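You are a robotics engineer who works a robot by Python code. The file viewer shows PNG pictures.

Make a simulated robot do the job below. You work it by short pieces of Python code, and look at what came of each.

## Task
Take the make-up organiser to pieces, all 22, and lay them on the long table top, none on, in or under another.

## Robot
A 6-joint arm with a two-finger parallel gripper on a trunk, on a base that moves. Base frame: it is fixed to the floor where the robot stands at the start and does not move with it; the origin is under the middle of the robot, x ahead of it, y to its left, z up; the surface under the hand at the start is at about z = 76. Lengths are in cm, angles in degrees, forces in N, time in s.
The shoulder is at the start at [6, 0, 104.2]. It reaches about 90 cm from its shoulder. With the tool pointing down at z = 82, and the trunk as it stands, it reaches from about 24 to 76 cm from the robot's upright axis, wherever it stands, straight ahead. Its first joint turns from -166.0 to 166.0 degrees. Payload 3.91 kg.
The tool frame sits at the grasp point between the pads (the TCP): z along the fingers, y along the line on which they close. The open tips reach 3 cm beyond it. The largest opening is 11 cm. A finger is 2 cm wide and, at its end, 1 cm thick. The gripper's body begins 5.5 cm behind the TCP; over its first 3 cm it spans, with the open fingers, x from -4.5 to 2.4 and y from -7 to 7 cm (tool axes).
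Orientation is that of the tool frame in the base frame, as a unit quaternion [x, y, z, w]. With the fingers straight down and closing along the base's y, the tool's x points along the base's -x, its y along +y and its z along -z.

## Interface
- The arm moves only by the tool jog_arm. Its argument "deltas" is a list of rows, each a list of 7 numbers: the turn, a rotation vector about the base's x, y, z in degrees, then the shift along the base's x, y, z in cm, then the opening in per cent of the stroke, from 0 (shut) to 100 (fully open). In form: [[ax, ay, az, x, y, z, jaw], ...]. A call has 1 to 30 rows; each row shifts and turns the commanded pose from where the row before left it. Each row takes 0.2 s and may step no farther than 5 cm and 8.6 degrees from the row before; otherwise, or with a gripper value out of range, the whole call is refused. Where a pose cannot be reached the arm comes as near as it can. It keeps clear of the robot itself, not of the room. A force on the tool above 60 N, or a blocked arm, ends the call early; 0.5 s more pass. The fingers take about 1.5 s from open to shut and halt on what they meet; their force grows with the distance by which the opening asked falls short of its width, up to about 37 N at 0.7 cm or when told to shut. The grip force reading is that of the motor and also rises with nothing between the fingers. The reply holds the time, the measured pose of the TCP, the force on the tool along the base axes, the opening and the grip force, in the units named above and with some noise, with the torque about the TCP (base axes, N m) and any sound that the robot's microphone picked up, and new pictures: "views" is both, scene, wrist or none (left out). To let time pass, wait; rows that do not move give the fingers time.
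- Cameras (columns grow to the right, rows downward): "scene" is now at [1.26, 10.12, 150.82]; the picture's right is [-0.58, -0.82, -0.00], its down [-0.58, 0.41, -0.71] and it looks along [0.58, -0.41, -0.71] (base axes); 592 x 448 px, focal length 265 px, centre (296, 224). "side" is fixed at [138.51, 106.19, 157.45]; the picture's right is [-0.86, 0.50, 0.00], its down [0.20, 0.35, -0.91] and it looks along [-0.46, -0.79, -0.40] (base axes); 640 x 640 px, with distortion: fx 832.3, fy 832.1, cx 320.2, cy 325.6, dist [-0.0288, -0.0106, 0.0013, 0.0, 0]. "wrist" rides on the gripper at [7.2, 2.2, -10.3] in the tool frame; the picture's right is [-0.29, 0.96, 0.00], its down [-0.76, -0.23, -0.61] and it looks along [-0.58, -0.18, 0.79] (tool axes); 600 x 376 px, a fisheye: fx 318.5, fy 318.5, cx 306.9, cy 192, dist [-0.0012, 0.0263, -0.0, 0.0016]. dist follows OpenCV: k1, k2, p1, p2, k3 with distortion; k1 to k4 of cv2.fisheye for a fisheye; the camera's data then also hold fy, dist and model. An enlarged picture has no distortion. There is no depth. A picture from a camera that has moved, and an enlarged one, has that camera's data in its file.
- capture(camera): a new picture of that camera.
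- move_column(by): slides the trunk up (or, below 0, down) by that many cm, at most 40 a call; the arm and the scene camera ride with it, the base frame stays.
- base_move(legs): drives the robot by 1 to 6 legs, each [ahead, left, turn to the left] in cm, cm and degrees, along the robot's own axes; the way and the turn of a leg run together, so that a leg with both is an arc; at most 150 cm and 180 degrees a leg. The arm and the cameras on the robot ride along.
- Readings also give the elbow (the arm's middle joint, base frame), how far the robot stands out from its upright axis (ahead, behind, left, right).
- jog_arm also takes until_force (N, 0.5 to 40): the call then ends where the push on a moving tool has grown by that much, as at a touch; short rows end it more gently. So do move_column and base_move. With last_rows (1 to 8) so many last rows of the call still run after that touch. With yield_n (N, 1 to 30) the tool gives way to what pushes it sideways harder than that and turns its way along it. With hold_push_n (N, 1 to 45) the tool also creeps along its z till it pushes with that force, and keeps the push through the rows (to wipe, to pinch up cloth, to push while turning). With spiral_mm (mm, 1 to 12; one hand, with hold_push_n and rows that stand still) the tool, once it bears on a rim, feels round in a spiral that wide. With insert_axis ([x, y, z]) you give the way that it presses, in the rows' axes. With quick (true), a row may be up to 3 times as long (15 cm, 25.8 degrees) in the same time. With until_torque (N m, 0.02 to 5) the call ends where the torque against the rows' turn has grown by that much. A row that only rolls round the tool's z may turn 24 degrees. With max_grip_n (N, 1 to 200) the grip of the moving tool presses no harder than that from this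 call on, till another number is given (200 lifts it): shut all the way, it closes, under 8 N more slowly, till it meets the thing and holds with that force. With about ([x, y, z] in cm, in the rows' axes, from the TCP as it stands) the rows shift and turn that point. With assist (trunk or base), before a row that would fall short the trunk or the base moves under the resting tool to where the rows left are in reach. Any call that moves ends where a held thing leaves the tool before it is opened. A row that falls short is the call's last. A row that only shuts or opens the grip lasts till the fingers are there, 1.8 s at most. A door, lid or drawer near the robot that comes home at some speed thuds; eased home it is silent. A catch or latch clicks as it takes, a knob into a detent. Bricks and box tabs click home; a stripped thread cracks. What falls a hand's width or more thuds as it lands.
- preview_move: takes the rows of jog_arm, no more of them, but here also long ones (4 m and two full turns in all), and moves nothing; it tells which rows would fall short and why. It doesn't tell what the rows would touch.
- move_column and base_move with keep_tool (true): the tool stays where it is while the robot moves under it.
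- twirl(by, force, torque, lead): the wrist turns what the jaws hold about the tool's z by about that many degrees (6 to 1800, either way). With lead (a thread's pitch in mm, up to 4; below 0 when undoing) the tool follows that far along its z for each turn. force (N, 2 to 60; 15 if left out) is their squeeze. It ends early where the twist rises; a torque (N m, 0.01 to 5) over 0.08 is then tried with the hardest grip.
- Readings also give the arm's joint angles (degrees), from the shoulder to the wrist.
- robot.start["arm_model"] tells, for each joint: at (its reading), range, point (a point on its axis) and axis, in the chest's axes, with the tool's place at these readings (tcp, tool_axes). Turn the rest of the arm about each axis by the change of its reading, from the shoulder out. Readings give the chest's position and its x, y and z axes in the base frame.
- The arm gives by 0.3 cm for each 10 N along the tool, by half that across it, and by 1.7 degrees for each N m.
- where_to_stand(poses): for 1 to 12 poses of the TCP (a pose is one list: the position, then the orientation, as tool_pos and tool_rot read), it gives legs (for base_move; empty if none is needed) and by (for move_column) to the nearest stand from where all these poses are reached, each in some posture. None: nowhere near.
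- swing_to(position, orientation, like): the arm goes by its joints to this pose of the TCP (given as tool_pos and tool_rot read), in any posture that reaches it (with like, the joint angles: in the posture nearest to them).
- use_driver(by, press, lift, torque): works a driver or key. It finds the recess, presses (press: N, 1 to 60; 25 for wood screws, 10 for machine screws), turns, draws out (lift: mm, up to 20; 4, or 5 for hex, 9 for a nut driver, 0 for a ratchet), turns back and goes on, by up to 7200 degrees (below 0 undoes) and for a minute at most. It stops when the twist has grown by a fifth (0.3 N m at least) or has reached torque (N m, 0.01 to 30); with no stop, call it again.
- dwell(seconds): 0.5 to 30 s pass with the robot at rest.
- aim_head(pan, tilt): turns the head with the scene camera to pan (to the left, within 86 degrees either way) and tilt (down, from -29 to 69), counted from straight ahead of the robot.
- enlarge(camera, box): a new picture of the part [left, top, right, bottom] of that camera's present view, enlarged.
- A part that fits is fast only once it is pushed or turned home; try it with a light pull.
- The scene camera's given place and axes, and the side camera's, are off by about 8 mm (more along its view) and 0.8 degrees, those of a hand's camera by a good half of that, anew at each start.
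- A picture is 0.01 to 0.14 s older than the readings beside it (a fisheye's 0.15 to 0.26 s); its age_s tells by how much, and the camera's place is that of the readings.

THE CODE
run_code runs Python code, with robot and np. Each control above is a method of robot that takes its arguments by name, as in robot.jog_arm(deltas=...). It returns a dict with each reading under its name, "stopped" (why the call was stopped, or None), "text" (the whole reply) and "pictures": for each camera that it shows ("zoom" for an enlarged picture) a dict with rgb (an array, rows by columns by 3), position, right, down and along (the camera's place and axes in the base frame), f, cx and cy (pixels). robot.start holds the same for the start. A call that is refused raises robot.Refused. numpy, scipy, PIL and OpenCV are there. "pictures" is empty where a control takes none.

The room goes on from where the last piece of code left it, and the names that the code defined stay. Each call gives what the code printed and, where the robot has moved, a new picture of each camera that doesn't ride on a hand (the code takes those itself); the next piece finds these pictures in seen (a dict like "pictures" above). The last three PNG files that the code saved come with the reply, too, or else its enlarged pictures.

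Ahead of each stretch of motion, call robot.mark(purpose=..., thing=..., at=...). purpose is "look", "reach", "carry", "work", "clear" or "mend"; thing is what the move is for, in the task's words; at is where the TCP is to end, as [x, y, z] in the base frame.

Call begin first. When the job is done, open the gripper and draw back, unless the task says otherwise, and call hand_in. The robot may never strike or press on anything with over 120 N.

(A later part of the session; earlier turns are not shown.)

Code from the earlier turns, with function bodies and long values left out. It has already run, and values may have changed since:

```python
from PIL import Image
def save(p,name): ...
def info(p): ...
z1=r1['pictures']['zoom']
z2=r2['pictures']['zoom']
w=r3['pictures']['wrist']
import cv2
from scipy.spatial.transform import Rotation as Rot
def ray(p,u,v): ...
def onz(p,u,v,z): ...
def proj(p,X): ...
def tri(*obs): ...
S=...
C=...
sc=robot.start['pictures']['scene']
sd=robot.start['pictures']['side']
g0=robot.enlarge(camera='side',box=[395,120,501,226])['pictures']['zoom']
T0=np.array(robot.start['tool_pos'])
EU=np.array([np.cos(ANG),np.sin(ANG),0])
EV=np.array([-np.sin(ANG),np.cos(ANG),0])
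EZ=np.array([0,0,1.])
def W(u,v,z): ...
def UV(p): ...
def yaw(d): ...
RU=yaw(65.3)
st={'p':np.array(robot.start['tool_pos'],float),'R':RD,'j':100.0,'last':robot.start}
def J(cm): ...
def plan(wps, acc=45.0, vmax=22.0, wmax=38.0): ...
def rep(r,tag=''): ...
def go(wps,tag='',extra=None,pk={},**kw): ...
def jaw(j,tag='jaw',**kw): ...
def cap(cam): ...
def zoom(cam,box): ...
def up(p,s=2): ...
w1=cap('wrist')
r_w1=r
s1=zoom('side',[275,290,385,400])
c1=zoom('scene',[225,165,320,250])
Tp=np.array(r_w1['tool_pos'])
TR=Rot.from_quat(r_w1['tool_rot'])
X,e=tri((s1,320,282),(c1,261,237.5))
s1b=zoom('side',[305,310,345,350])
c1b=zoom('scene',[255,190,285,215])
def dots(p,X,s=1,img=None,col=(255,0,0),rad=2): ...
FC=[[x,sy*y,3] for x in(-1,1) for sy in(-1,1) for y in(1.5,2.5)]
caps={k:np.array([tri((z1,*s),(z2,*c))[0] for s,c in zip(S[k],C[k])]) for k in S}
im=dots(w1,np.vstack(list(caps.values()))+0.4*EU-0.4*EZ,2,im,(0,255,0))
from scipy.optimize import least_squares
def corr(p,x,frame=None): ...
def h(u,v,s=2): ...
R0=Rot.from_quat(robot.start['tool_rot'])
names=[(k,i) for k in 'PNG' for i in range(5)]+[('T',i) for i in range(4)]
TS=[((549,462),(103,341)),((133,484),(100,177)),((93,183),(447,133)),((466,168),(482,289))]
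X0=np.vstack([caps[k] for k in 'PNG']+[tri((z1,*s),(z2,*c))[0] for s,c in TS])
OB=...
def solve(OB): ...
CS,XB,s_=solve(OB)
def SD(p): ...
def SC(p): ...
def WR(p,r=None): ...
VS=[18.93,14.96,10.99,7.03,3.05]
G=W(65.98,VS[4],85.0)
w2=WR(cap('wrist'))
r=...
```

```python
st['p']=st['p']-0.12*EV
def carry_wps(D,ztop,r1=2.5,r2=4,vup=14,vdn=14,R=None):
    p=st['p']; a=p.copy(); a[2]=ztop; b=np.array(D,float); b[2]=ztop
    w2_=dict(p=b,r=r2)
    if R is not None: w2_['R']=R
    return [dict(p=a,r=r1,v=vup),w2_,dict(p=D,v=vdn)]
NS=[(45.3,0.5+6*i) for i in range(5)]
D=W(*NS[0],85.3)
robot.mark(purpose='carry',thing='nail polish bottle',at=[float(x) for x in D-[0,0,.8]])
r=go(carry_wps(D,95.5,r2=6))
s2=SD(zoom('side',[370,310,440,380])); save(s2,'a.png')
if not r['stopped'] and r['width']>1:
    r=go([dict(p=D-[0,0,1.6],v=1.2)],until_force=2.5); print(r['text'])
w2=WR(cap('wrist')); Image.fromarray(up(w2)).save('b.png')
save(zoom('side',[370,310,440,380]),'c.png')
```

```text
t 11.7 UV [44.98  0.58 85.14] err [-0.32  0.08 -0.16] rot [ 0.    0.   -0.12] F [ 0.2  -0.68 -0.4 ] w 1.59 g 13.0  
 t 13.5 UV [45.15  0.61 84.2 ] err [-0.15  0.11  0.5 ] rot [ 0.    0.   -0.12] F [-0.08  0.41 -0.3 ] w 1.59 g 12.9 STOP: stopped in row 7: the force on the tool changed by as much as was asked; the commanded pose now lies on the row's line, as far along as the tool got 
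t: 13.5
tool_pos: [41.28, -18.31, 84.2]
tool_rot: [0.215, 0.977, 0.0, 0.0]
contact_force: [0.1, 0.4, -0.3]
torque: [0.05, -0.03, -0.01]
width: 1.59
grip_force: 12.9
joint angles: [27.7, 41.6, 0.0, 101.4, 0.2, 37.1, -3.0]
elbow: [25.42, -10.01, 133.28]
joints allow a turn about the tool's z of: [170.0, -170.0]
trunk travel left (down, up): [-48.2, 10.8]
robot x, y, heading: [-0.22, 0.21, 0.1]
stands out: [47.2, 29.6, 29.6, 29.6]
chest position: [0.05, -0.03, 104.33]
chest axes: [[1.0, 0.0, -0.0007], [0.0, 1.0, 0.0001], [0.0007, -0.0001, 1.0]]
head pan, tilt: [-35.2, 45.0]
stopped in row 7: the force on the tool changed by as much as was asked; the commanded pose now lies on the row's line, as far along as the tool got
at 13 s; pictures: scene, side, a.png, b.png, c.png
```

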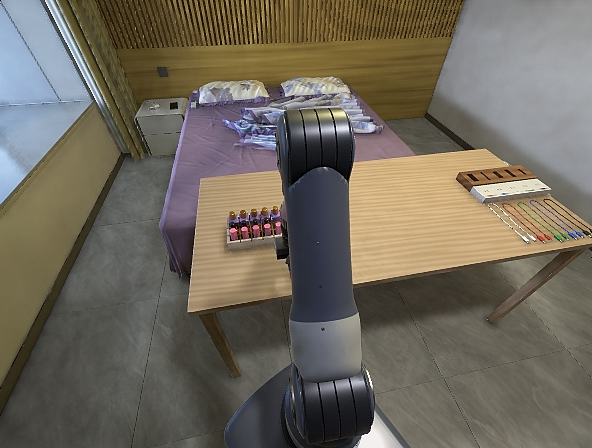

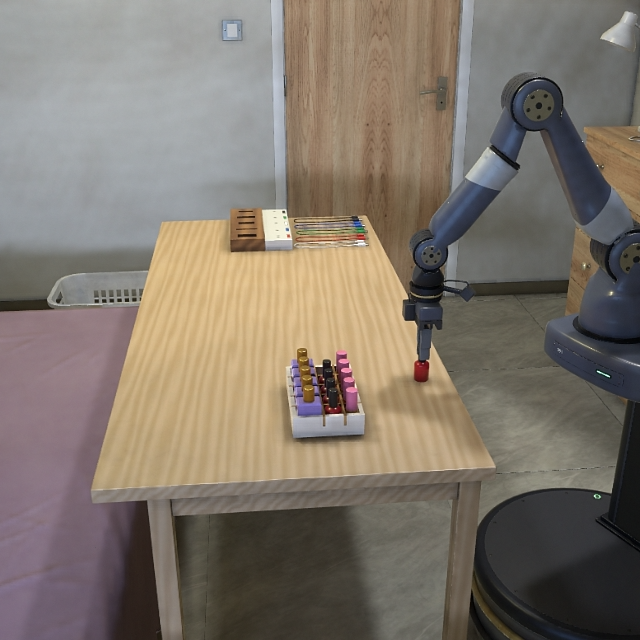

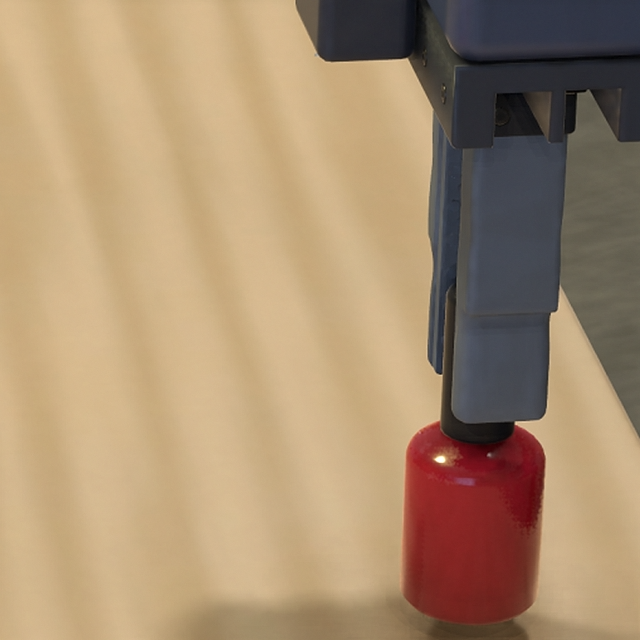

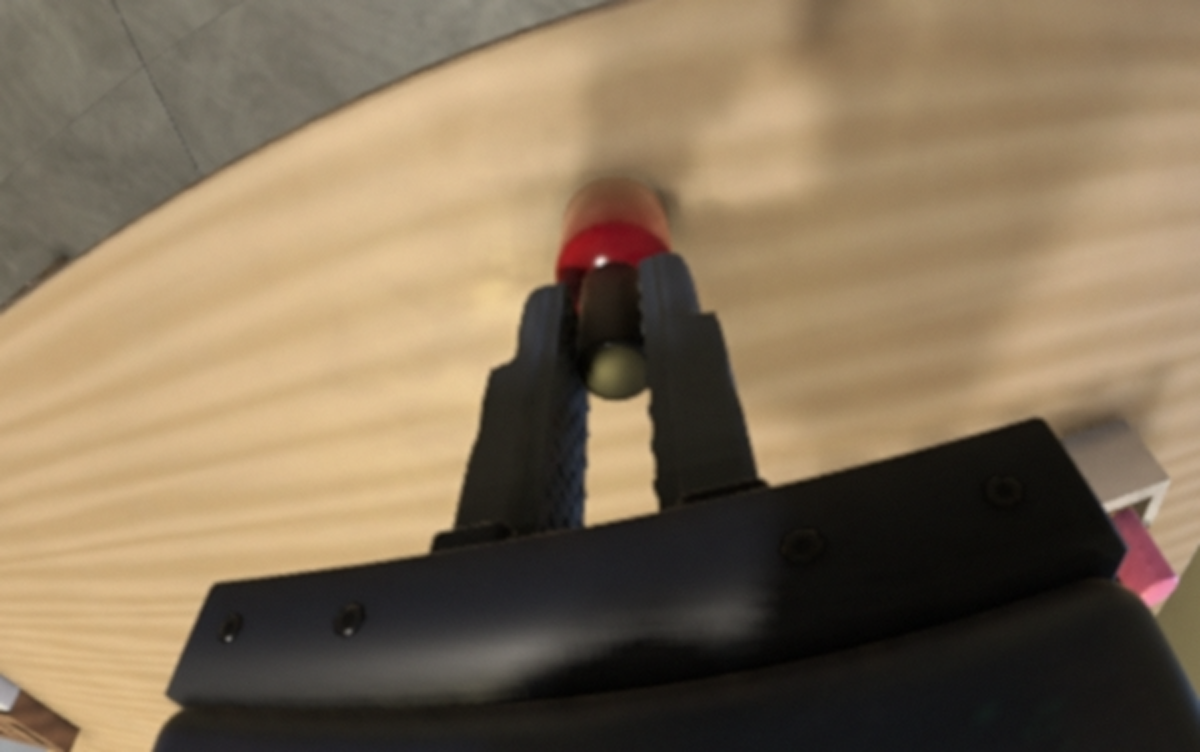

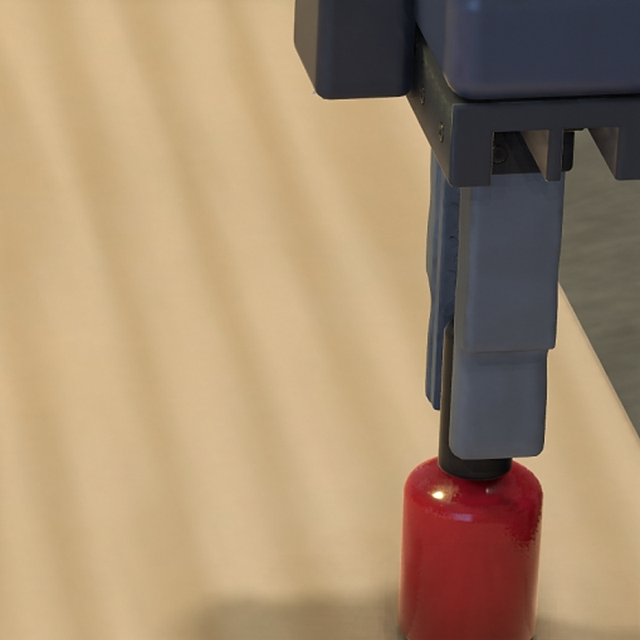

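```python
save(zoom('side',[390,330,450,390]),'a.png')
st['p']=W(*NS[0],84.22)
def fl(p): return [float(x) for x in p]
def release(open_cm,thing):
    robot.mark(purpose='clear',thing=thing,at=fl(st['p']))
    return jaw(J(open_cm),'open')
def reach(G,thing,ztop,R=None,j=None,r1=2.5,r2=3.0,vdn=10,**kw):
    robot.mark(purpose='reach',thing=thing,at=fl(G))
    wps=carry_wps(G,ztop,r1=r1,r2=r2,vdn=vdn,R=R)
    if j is not None: wps[1]['j']=j
    return go(wps,'reach',**kw)
release(3.0,'nail polish bottle')
r=reach(W(66.1,VS[3],85.0),'nail polish bottle',92.5)
w2=WR(cap('wrist')); Image.fromarray(dots(w2,XB,2)).save('b.png')
save(zoom('side',[275,290,445,460]),'c.png')
```

```text
open t 14.0 UV [45.2   0.48 84.16] err [-0.1  -0.02 -0.06] rot [ 0.    0.   -0.12] F [-0.52  0.42  0.2 ] w 2.99 g 0.0  
reach t 17.1 UV [66.13  7.09 85.03] err [0.03 0.06 0.03] rot [ 0.09  0.14 -0.12] F [ 0.15 -0.81  0.  ] w 2.99 g 0.1
at 17 s; pictures: scene, side, a.png, b.png, c.png
```

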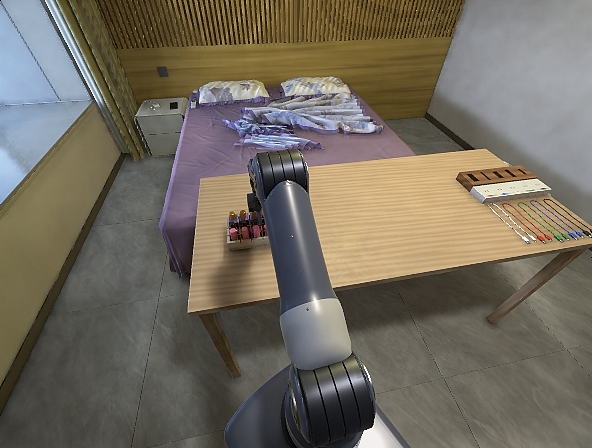

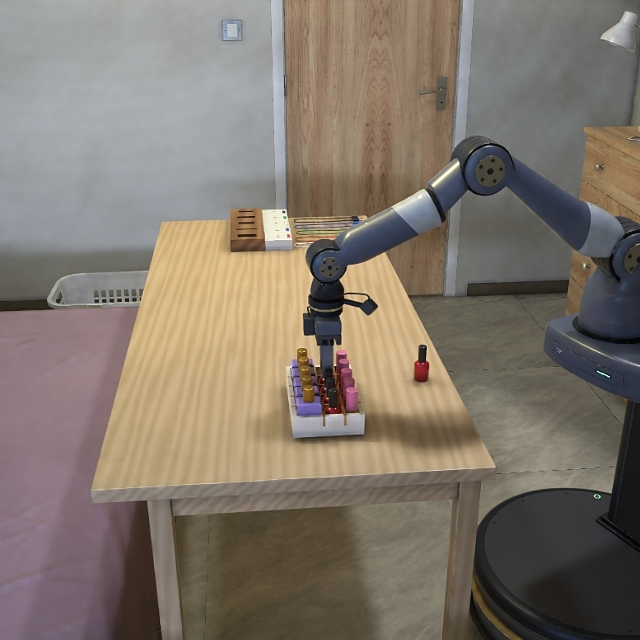

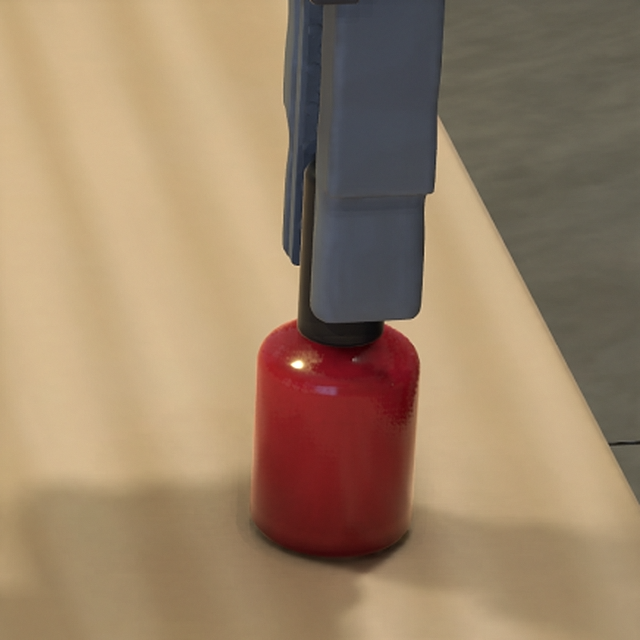

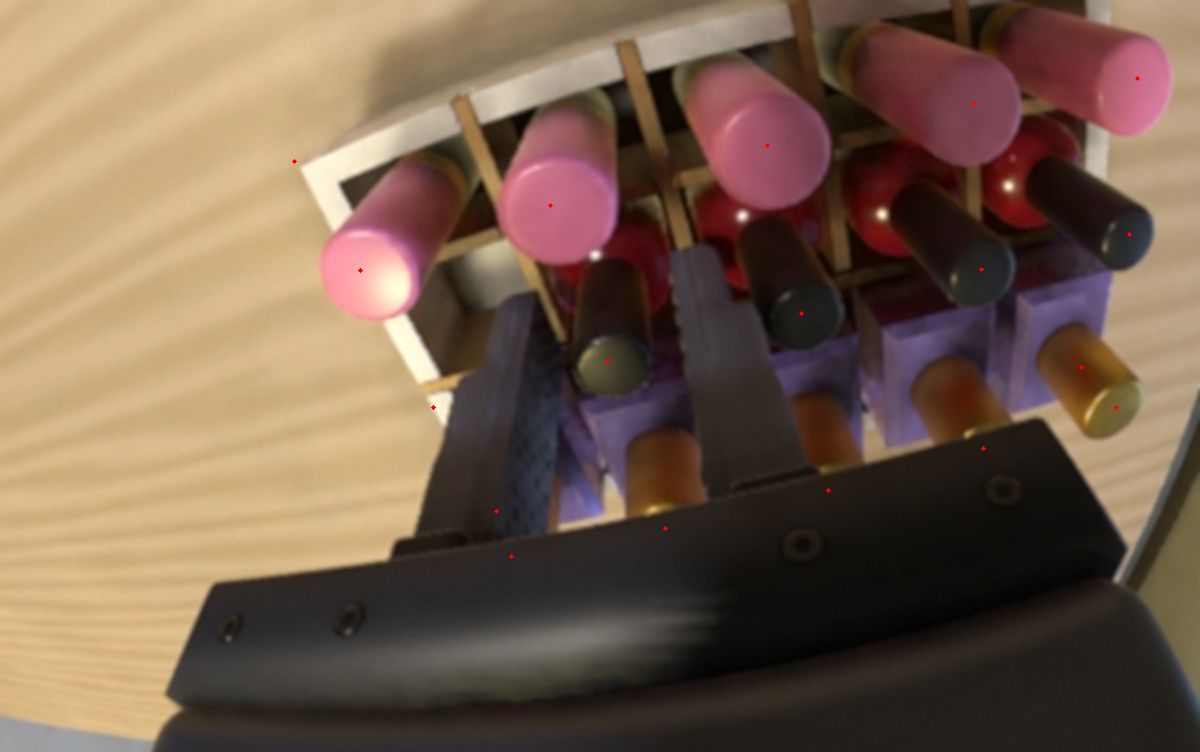

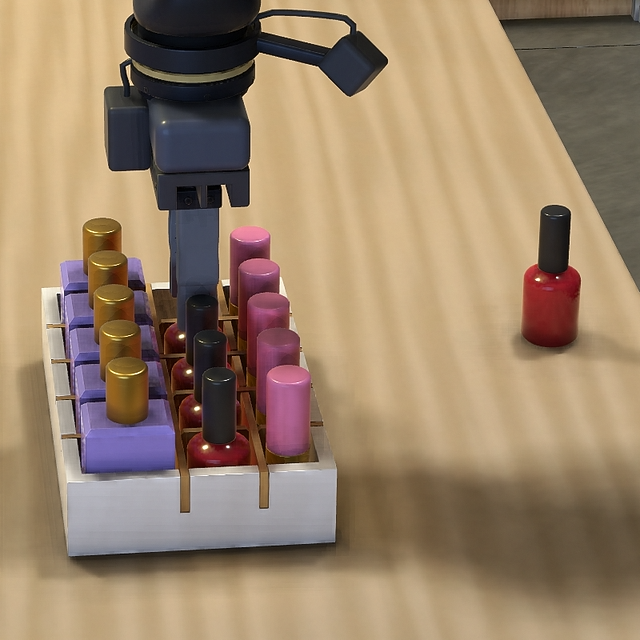

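```python
def grip(wlo,whi,n=15):
    r=jaw(0,'grip',max_grip_n=n)
    assert not r['stopped'] and wlo<r['width']<whi, 'grip off'
    return r
def place(D,thing,ztop,r1=2.5,r2=6,R=None,vup=14):
    robot.mark(purpose='carry',thing=thing,at=fl(D))
    wps=carry_wps(D+[0,0,0.7],ztop,r1=r1,r2=r2,R=R,vup=vup); wps[-1]['r']=0.3
    wps.append(dict(p=D,v=2.0))
    w0_=st['last']['width']
    r=go(wps,'place')
    assert not r['stopped'] and abs(r['width']-w0_)<0.2, 'place off'
    return r
grip(1.4,1.8)
place(W(*NS[1],84.15),'nail polish bottle',95.5)
save(zoom('side',[390,335,450,395]),'a.png')
release(3.0,'nail polish bottle')
r=reach(W(66.1,VS[2],85.0),'nail polish bottle',92.5)
w2=WR(cap('wrist')); Image.fromarray(dots(w2,XB,2)).save('b.png')
save(zoom('side',[275,290,445,460]),'c.png')
```

```text
grip t 18.3 UV [66.08  7.11 85.07] err [-0.02  0.08  0.07] rot [-0.14  0.09 -0.01] F [ 0.22 -0.23 -0.1 ] w 1.6 g 14.3  
place t 21.4 UV [45.43  6.44 84.33] err [ 0.13 -0.06  0.18] rot [-0.14  0.09 -0.01] F [ 0.26 -0.32 -0.1 ] w 1.59 g 13.7  
open t 22.6 UV [45.36  6.6  84.1 ] err [ 0.06  0.1  -0.05] rot [-0.14  0.09 -0.01] F [0.82 0.38 0.3 ] w 2.99 g 0.0  
reach t 25.6 UV [66.07 11.   84.91] err [-0.03  0.01 -0.09] rot [-0.14  0.09 -0.01] F [-0.29 -0.8  -0.8 ] w 2.99 g 0.1
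at 26 s; pictures: scene, side, a.png, b.png, c.png
```

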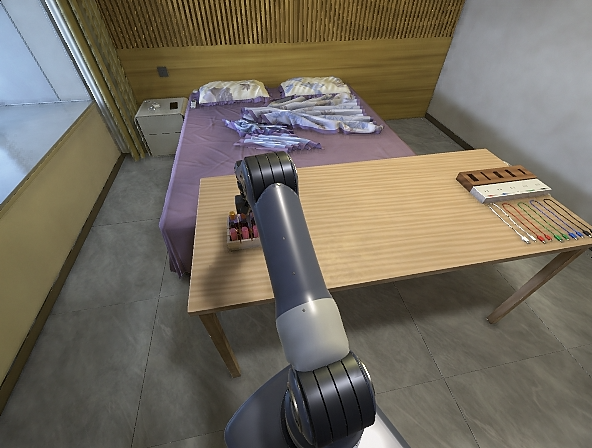

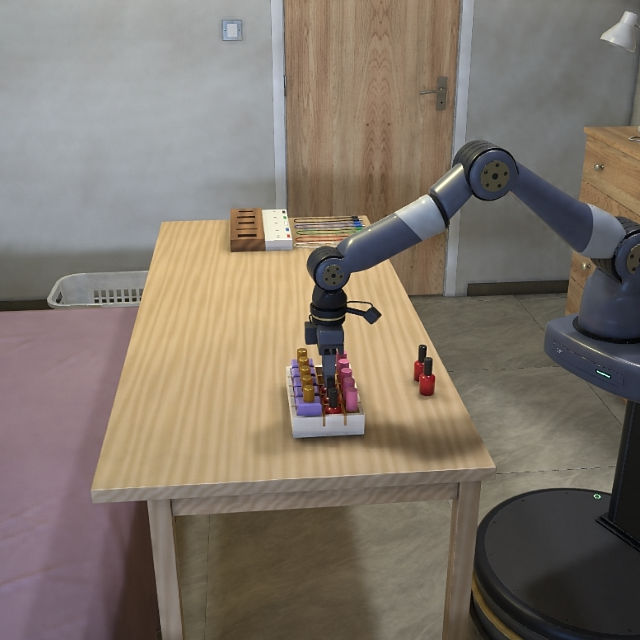

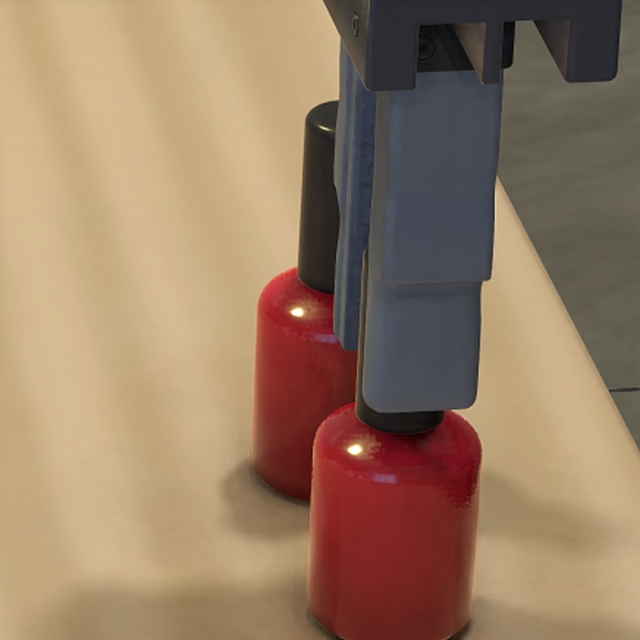

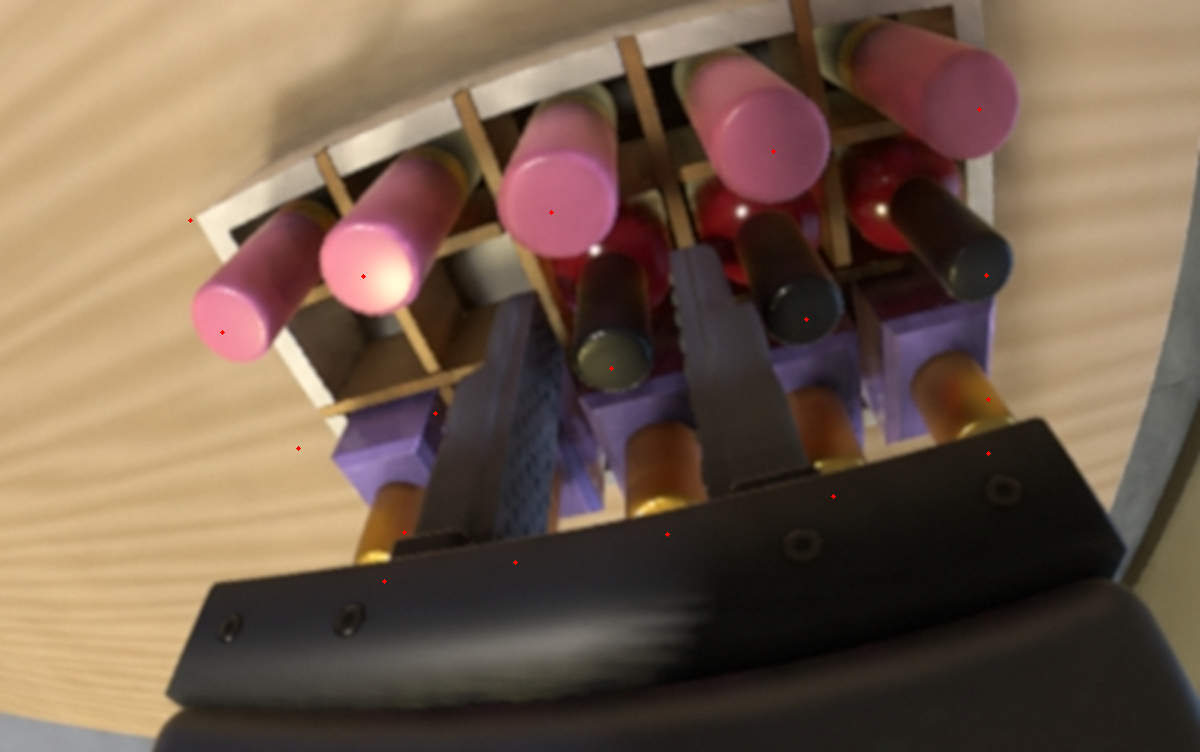

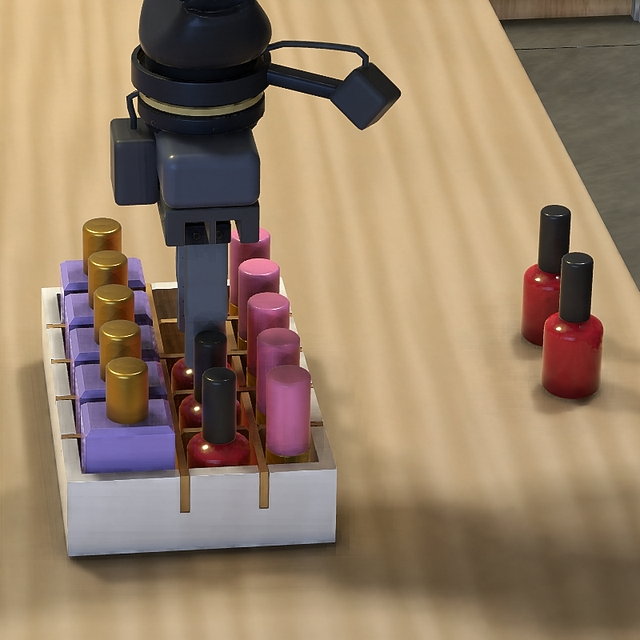

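```python
for k in (2,3,4):
    grip(1.4,1.8)
    place(W(*NS[k],84.08),'nail polish bottle',95.5)
    if k<4:
        release(3.0,'nail polish bottle')
        r=reach(W(66.1,VS[3-k],85.0),'nail polish bottle',92.5); assert not r['stopped']
release(3.7,'nail polish bottle')
r=reach(W(62.6,VS[0],84.8),'lipstick',92.5,R=RU,r1=2.0)
w2=WR(cap('wrist')); Image.fromarray(dots(w2,XB,2)).save('b.png')
save(zoom('side',[275,300,465,490]),'c.png')
```

```text
grip t 26.7 UV [66.08 11.   84.95] err [-0.02  0.01 -0.05] rot [-0.16  0.2  -0.01] F [0.66 0.96 2.6 ] w 1.62 g 13.3  
place t 30.0 UV [45.18 12.47 84.09] err [-0.12 -0.03  0.01] rot [-0.16  0.2  -0.01] F [-0.25  0.55  2.2 ] w 1.61 g 13.1  
open t 30.5 UV [45.24 12.55 84.03] err [-0.06  0.05 -0.05] rot [-0.09 -0.14 -0.01] F [-0.13  0.05  0.6 ] w 2.99 g 0.0  
reach t 33.4 UV [66.16 15.18 84.77] err [ 0.06  0.22 -0.23] rot [-0.2  -0.16 -0.01] F [ 0.2  -0.68 -0.9 ] w 2.99 g 0.1  
grip t 34.6 UV [66.21 15.15 84.74] err [ 0.11  0.19 -0.26] rot [ 0.11  0.02 -0.12] F [-0.47 -0.66 -0.4 ] w 1.59 g 13.7  
place t 37.7 UV [45.26 18.66 83.96] err [-0.04  0.16 -0.12] rot [ 0.    0.   -0.12] F [-0.06 -0.36 -0.5 ] w 1.59 g 13.2  
open t 38.3 UV [45.32 18.66 83.97] err [ 0.02  0.16 -0.11] rot [ 0.    0.   -0.12] F [-0.36  0.06 -0.3 ] w 3.0 g 0.0  
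reach t 41.2 UV [65.95 18.96 84.95] err [-0.15  0.03 -0.05] rot [ 0.    0.   -0.12] F [ 0.86 -1.15  0.2 ] w 3.0 g 0.0  
grip t 42.3 UV [66.1  18.91 84.98] err [-0.   -0.02 -0.02] rot [-0.16  0.2  -0.12] F [ 0.04 -0.09  0.5 ] w 1.61 g 13.3  
place t 45.3 UV [45.21 24.64 84.25] err [-0.09  0.14  0.17] rot [-0.19  0.31 -0.12] F [-0.83  0.61  3.3 ] w 1.61 g 12.9  
open t 46.6 UV [45.22 24.63 84.23] err [-0.08  0.13  0.15] rot [-0.19  0.31 -0.12] F [-0.33  0.73  0.6 ] w 3.69 g 0.1  
reach t 51.2 UV [62.76 18.97 84.66] err [ 0.16  0.04 -0.14] rot [-0.07  0.32  0.2 ] F [0.42 0.52 0.1 ] w 3.69 g 0.1
at 51 s; pictures: scene, side, b.png, c.png
```

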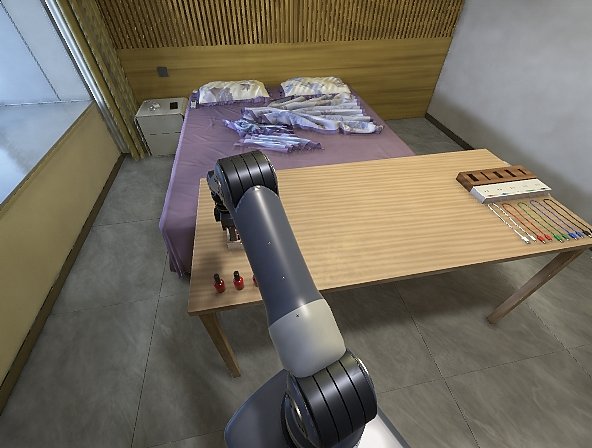

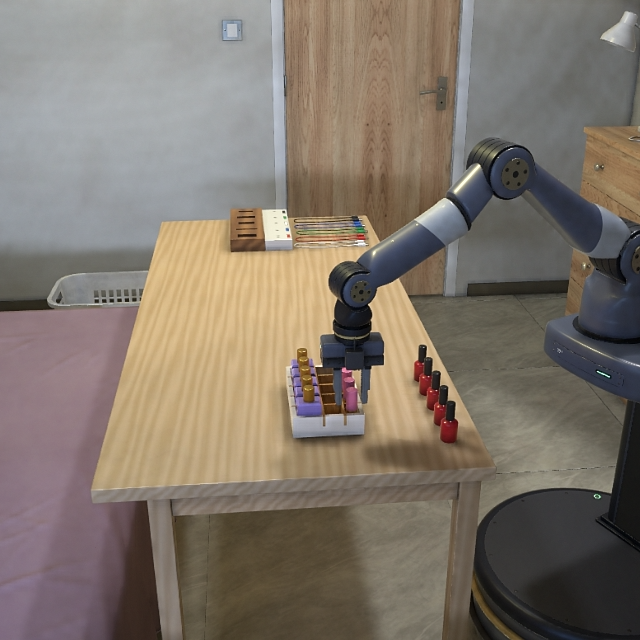

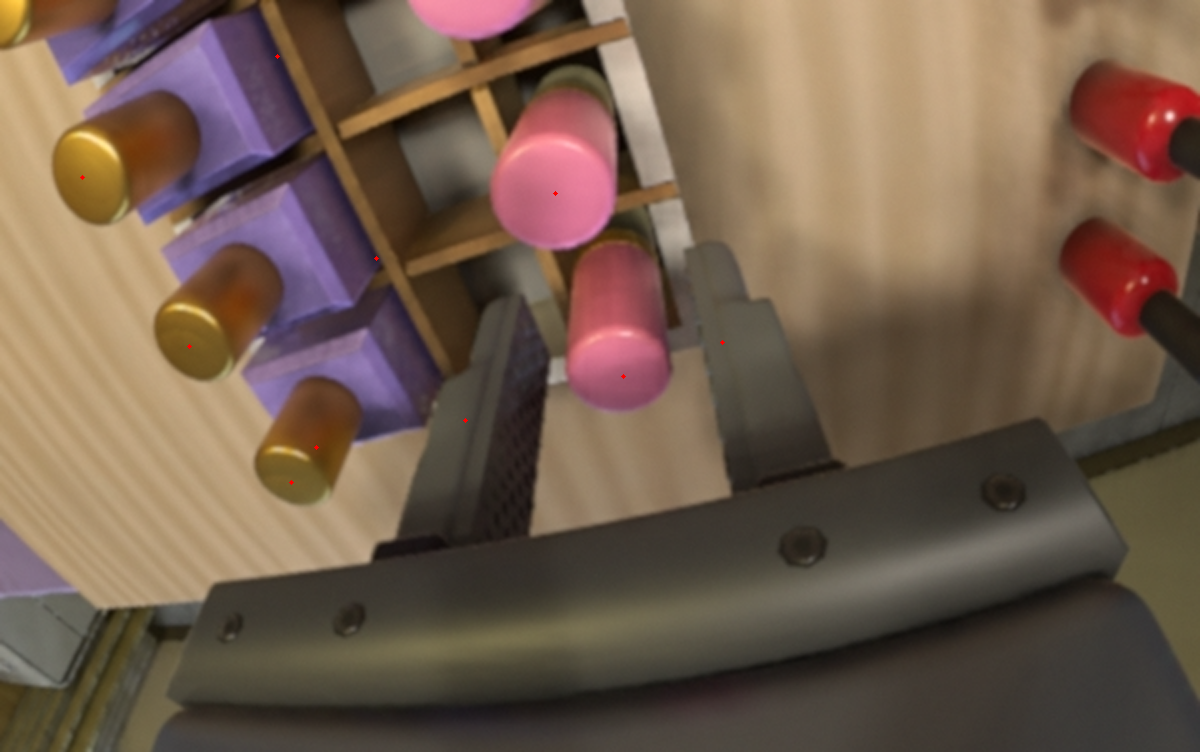

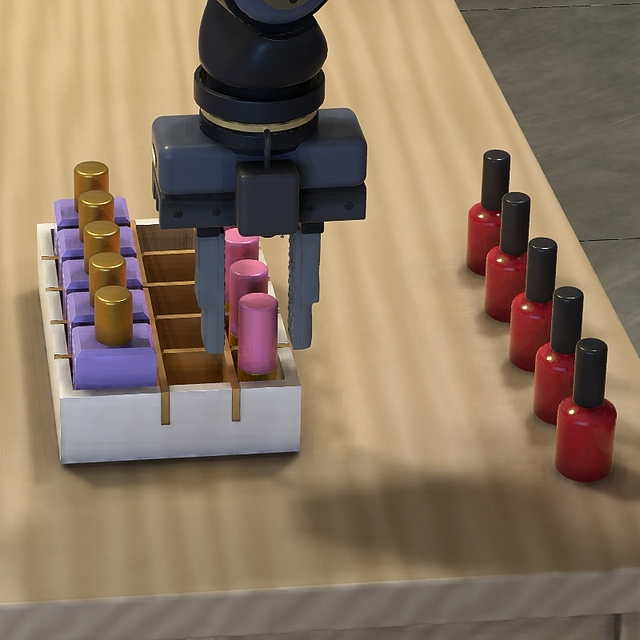

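```python
LS=[(50.8,27.5-6*i) for i in range(5)]
grip(1.9,2.4)
place(W(*LS[0],83.88),'lipstick',92.3,r1=2.2,r2=4)
save(zoom('side',[385,380,465,460]),'a.png')
release(3.7,'lipstick')
r=reach(W(62.55,VS[1],84.8),'lipstick',91.5,r1=2.2)
w2=WR(cap('wrist')); Image.fromarray(dots(w2,XB,2)).save('b.png')
save(zoom('side',[275,300,465,490]),'c.png')
```

```text
grip t 52.6 UV [62.64 19.15 84.7 ] err [ 0.04  0.22 -0.1 ] rot [-0.38 -0.17  0.05] F [-0.63 -0.07  0.8 ] w 2.11 g 11.7  
place t 55.0 UV [50.71 27.5  83.89] err [-0.09  0.    0.01] rot [-0.23  0.28 -0.05] F [-0.22 -1.2   2.7 ] w 2.11 g 12.4  
open t 55.6 UV [50.81 27.47 83.76] err [ 0.01 -0.03 -0.12] rot [0.12 0.19 0.11] F [ 0.05  0.13 -0.1 ] w 3.68 g 0.1  
reach t 58.2 UV [62.69 15.04 84.66] err [ 0.14  0.08 -0.14] rot [ 0.1  -0.06  0.2 ] F [ 0.06  0.36 -0.4 ] w 3.68 g 0.1
at 58 s; pictures: scene, side, a.png, b.png, c.png
```

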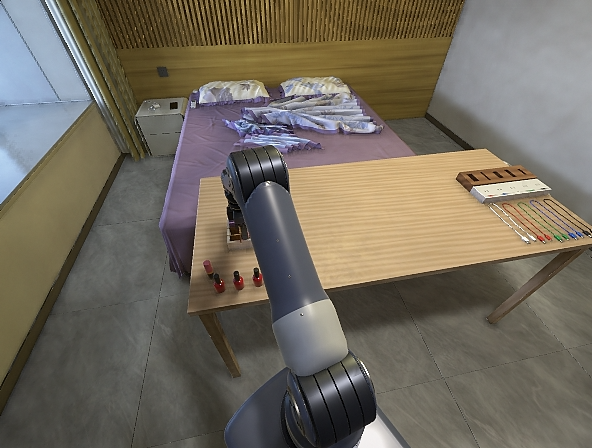

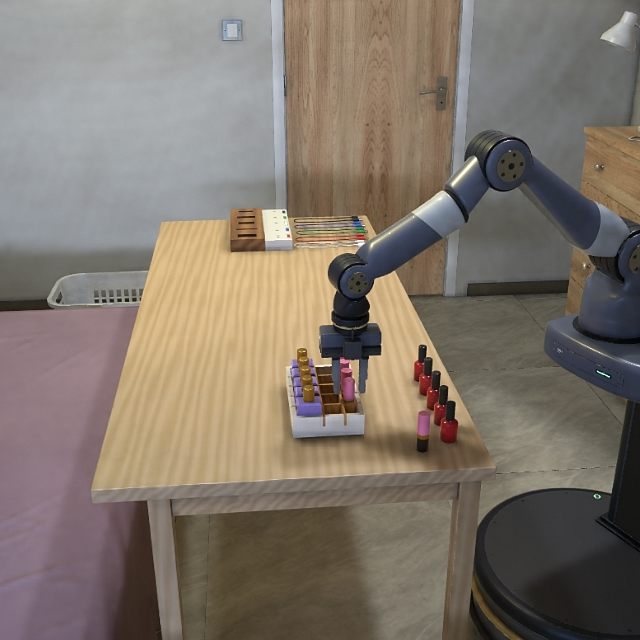

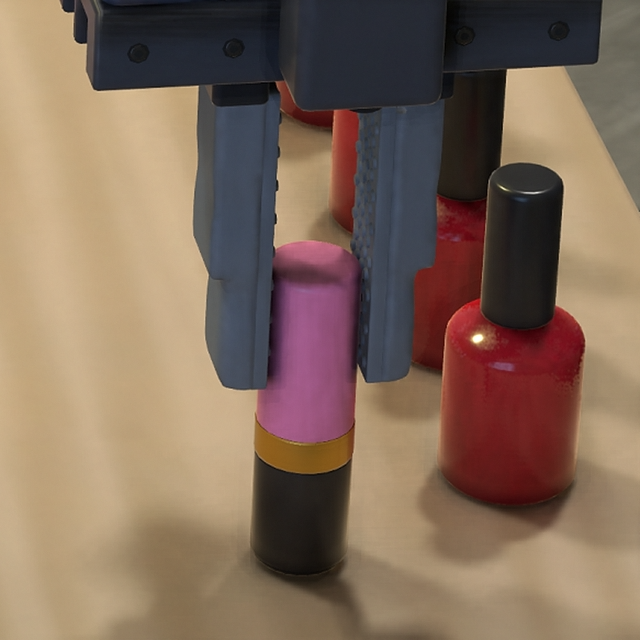

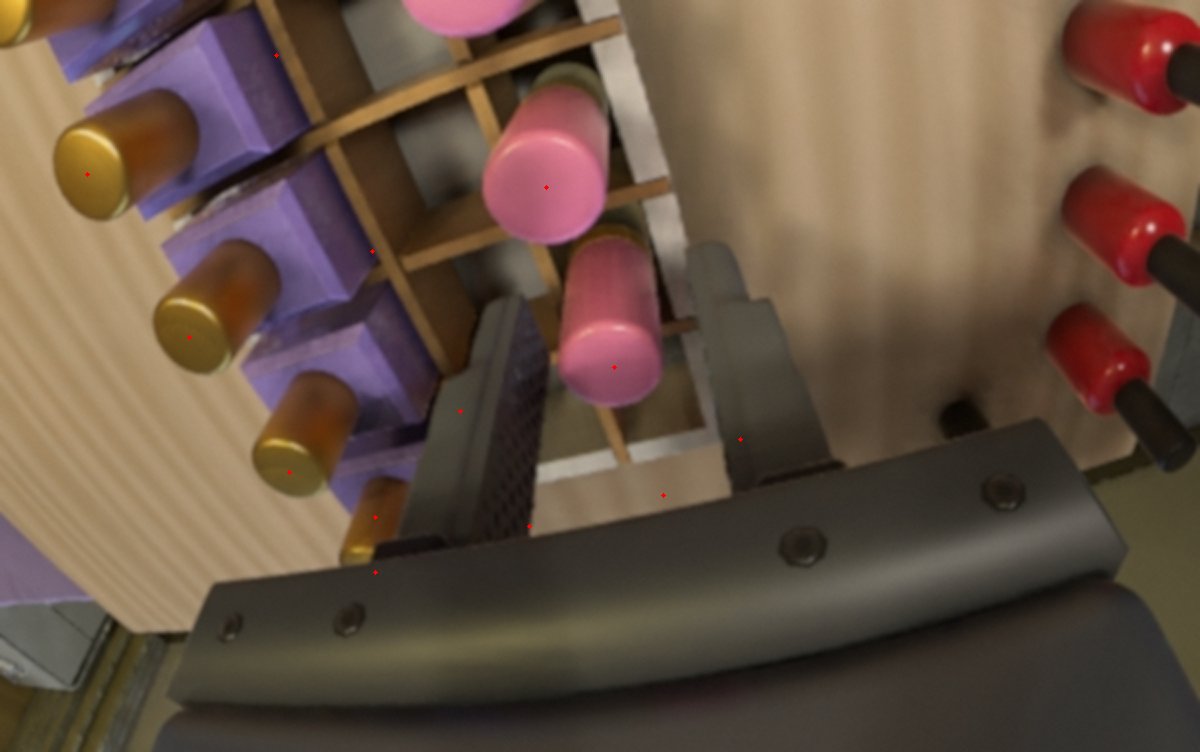

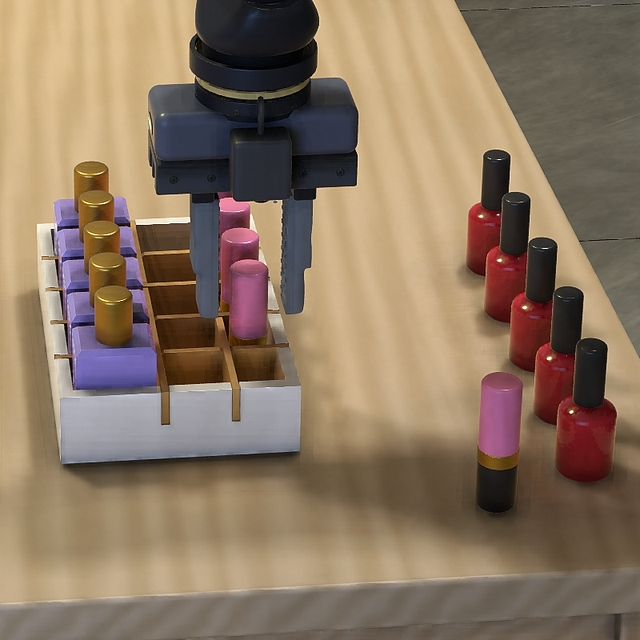

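```python
for k in (1,2,3,4):
    grip(1.9,2.4)
    place(W(*LS[k],83.88),'lipstick',92.3,r1=2.2,r2=4)
    release(3.7,'lipstick')
    if k<4:
        r=reach(W(62.55,VS[k+1],84.8),'lipstick',91.5,r1=2.2); assert not r['stopped']
G=W(70.5,VS[4],85.85)
print(robot.preview_move(deltas=[[0,0,0,*fl(W(70.5,19,93.5)-st['p']),30]])['text'])
r=reach(G,'perfume bottle',92.3,r1=2.2)
w2=WR(cap('wrist')); Image.fromarray(dots(w2,XB,2)).save('b.png')
save(zoom('side',[275,300,465,490]),'c.png')
```

```text
grip t 59.6 UV [62.69 15.04 84.63] err [ 0.14  0.08 -0.17] rot [0.06 0.1  0.2 ] F [ 0.04  1.12 -0.1 ] w 2.11 g 12.7  
place t 62.1 UV [50.79 21.53 84.  ] err [-0.01  0.03  0.12] rot [0.06 0.1  0.05] F [-0.11  0.72 -0.1 ] w 2.11 g 12.1  
open t 62.7 UV [50.74 21.53 83.88] err [-0.06  0.03  0.  ] rot [-0.13  0.22  0.11] F [ 0.64  0.29 -0.1 ] w 3.7 g 0.0  
reach t 65.3 UV [62.53 11.11 84.71] err [-0.02  0.12 -0.09] rot [-0.13  0.22  0.11] F [-0.61  0.6   0.7 ] w 3.7 g 0.0  
grip t 66.7 UV [62.54 11.11 84.67] err [-0.01  0.12 -0.13] rot [-0.38 -0.17  0.11] F [0.01 0.45 1.  ] w 2.14 g 12.4  
place t 69.4 UV [50.85 15.74 83.99] err [0.05 0.24 0.11] rot [-0.22 -0.13  0.2 ] F [-0.7   0.56  1.2 ] w 2.09 g 11.9  
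open t 69.9 UV [50.89 15.58 83.82] err [ 0.09  0.08 -0.06] rot [-0.22 -0.13  0.2 ] F [ 0.21 -0.45 -0.3 ] w 3.7 g 0.1  
reach t 72.3 UV [62.66  7.31 84.81] err [0.11 0.28 0.01] rot [-0.22 -0.13  0.2 ] F [-0.04 -1.34  1.  ] w 3.7 g 0.0  
grip t 73.9 UV [62.67  7.27 84.84] err [0.12 0.24 0.04] rot [-0.01  0.41  0.2 ] F [-0.04  0.09  0.3 ] w 2.06 g 14.1  
place t 76.2 UV [50.93  9.51 84.02] err [0.13 0.01 0.14] rot [0.  0.  0.2] F [0.02 0.67 8.1 ] w 2.06 g 14.3  
open t 77.7 UV [50.95  9.53 83.99] err [0.15 0.03 0.11] rot [-0.19  0.12  0.2 ] F [0.34 0.7  0.7 ] w 3.69 g 0.1  
reach t 80.3 UV [62.67  3.09 84.62] err [ 0.12  0.04 -0.18] rot [-0.19  0.12  0.2 ] F [-0.03  0.54 -0.6 ] w 3.69 g 0.1  
grip t 81.6 UV [62.61  3.01 84.81] err [ 0.06 -0.04  0.01] rot [-0.19  0.12  0.2 ] F [-0.83 -0.82  1.3 ] w 2.07 g 13.1  
place t 83.9 UV [50.94  3.69 83.98] err [0.14 0.19 0.1 ] rot [-0.16 -0.03  0.2 ] F [-0.09 -0.04  1.2 ] w 2.06 g 13.3  
open t 84.7 UV [50.87  3.53 83.83] err [ 0.07  0.03 -0.05] rot [-0.16 -0.03  0.2 ] F [ 0.5   0.12 -0.4 ] w 3.68 g 0.0  
every row is in reach
reach t 87.6 UV [70.52  2.93 85.79] err [ 0.02 -0.12 -0.06] rot [-0.16 -0.03  0.2 ] F [-0.28 -0.35 -0.2 ] w 3.68 g 0.1
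at 88 s; pictures: scene, side, b.png, c.png
```

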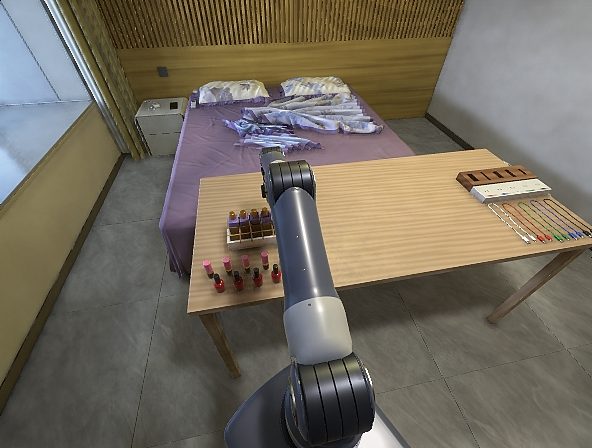

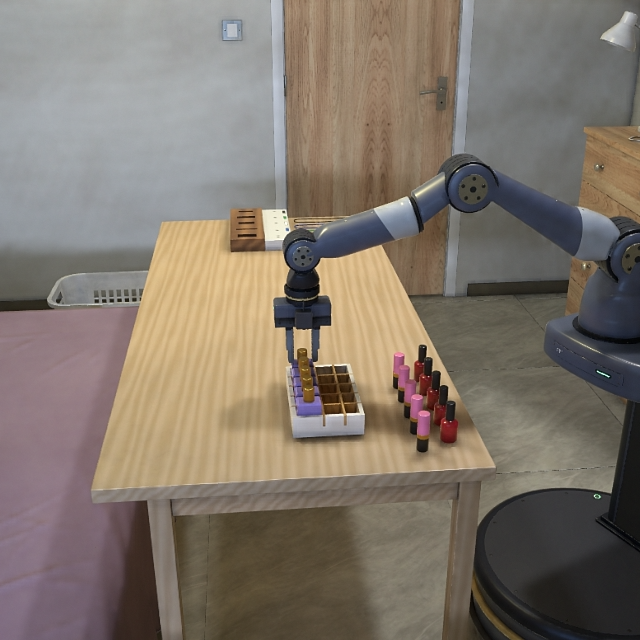

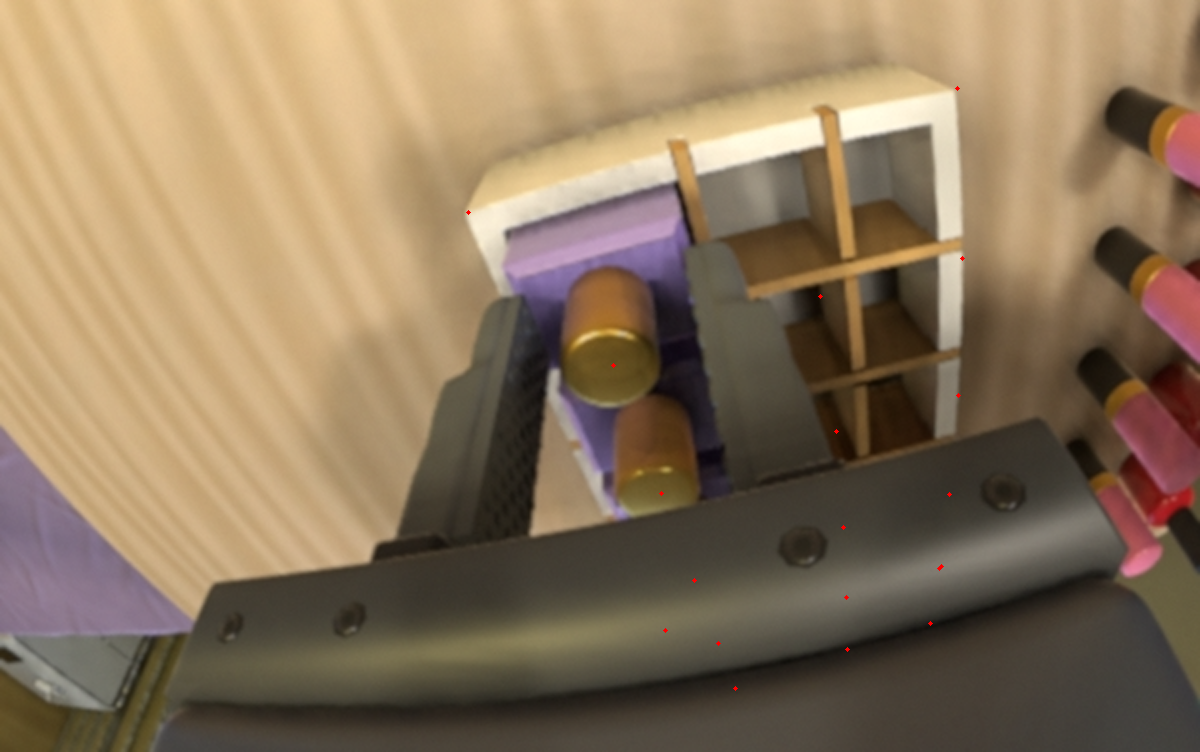

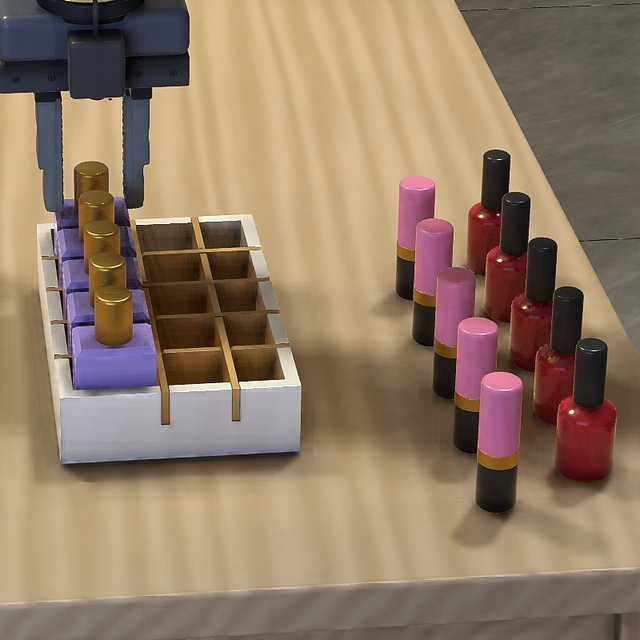

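```python
GS=[(56.0,0.5+6*i) for i in range(5)]
grip(1.8,2.3,n=20)
place(W(*GS[0],84.97),'perfume bottle',93.6,r1=2.2,r2=3.5,vup=12)
save(zoom('side',[345,325,425,405]),'a.png')
release(3.7,'perfume bottle')
r=reach(W(70.5,VS[3],85.85),'perfume bottle',92.3,r1=2.2)
w2=WR(cap('wrist')); Image.fromarray(dots(w2,XB,2)).save('b.png')
save(zoom('side',[275,300,465,490]),'c.png')
```

```text
grip t 88.8 UV [70.55  2.91 85.74] err [ 0.05 -0.14 -0.11] rot [-0.29  0.19  0.2 ] F [ 0.47 -0.78 -0.8 ] w 2.02 g 18.3  
place t 91.4 UV [56.08  0.61 85.01] err [0.08 0.11 0.04] rot [-0.29  0.19  0.2 ] F [-0.92 -0.64  3.3 ] w 2.02 g 17.8  
open t 92.5 UV [56.08  0.59 84.98] err [0.08 0.09 0.01] rot [-0.29  0.19  0.2 ] F [ 0.25 -0.55 -0.9 ] w 3.69 g 0.1  
reach t 95.0 UV [70.75  7.12 85.91] err [0.25 0.09 0.06] rot [0.06 0.1  0.11] F [0.95 0.33 0.1 ] w 3.69 g 0.2
at 95 s; pictures: scene, side, a.png, b.png, c.png
```

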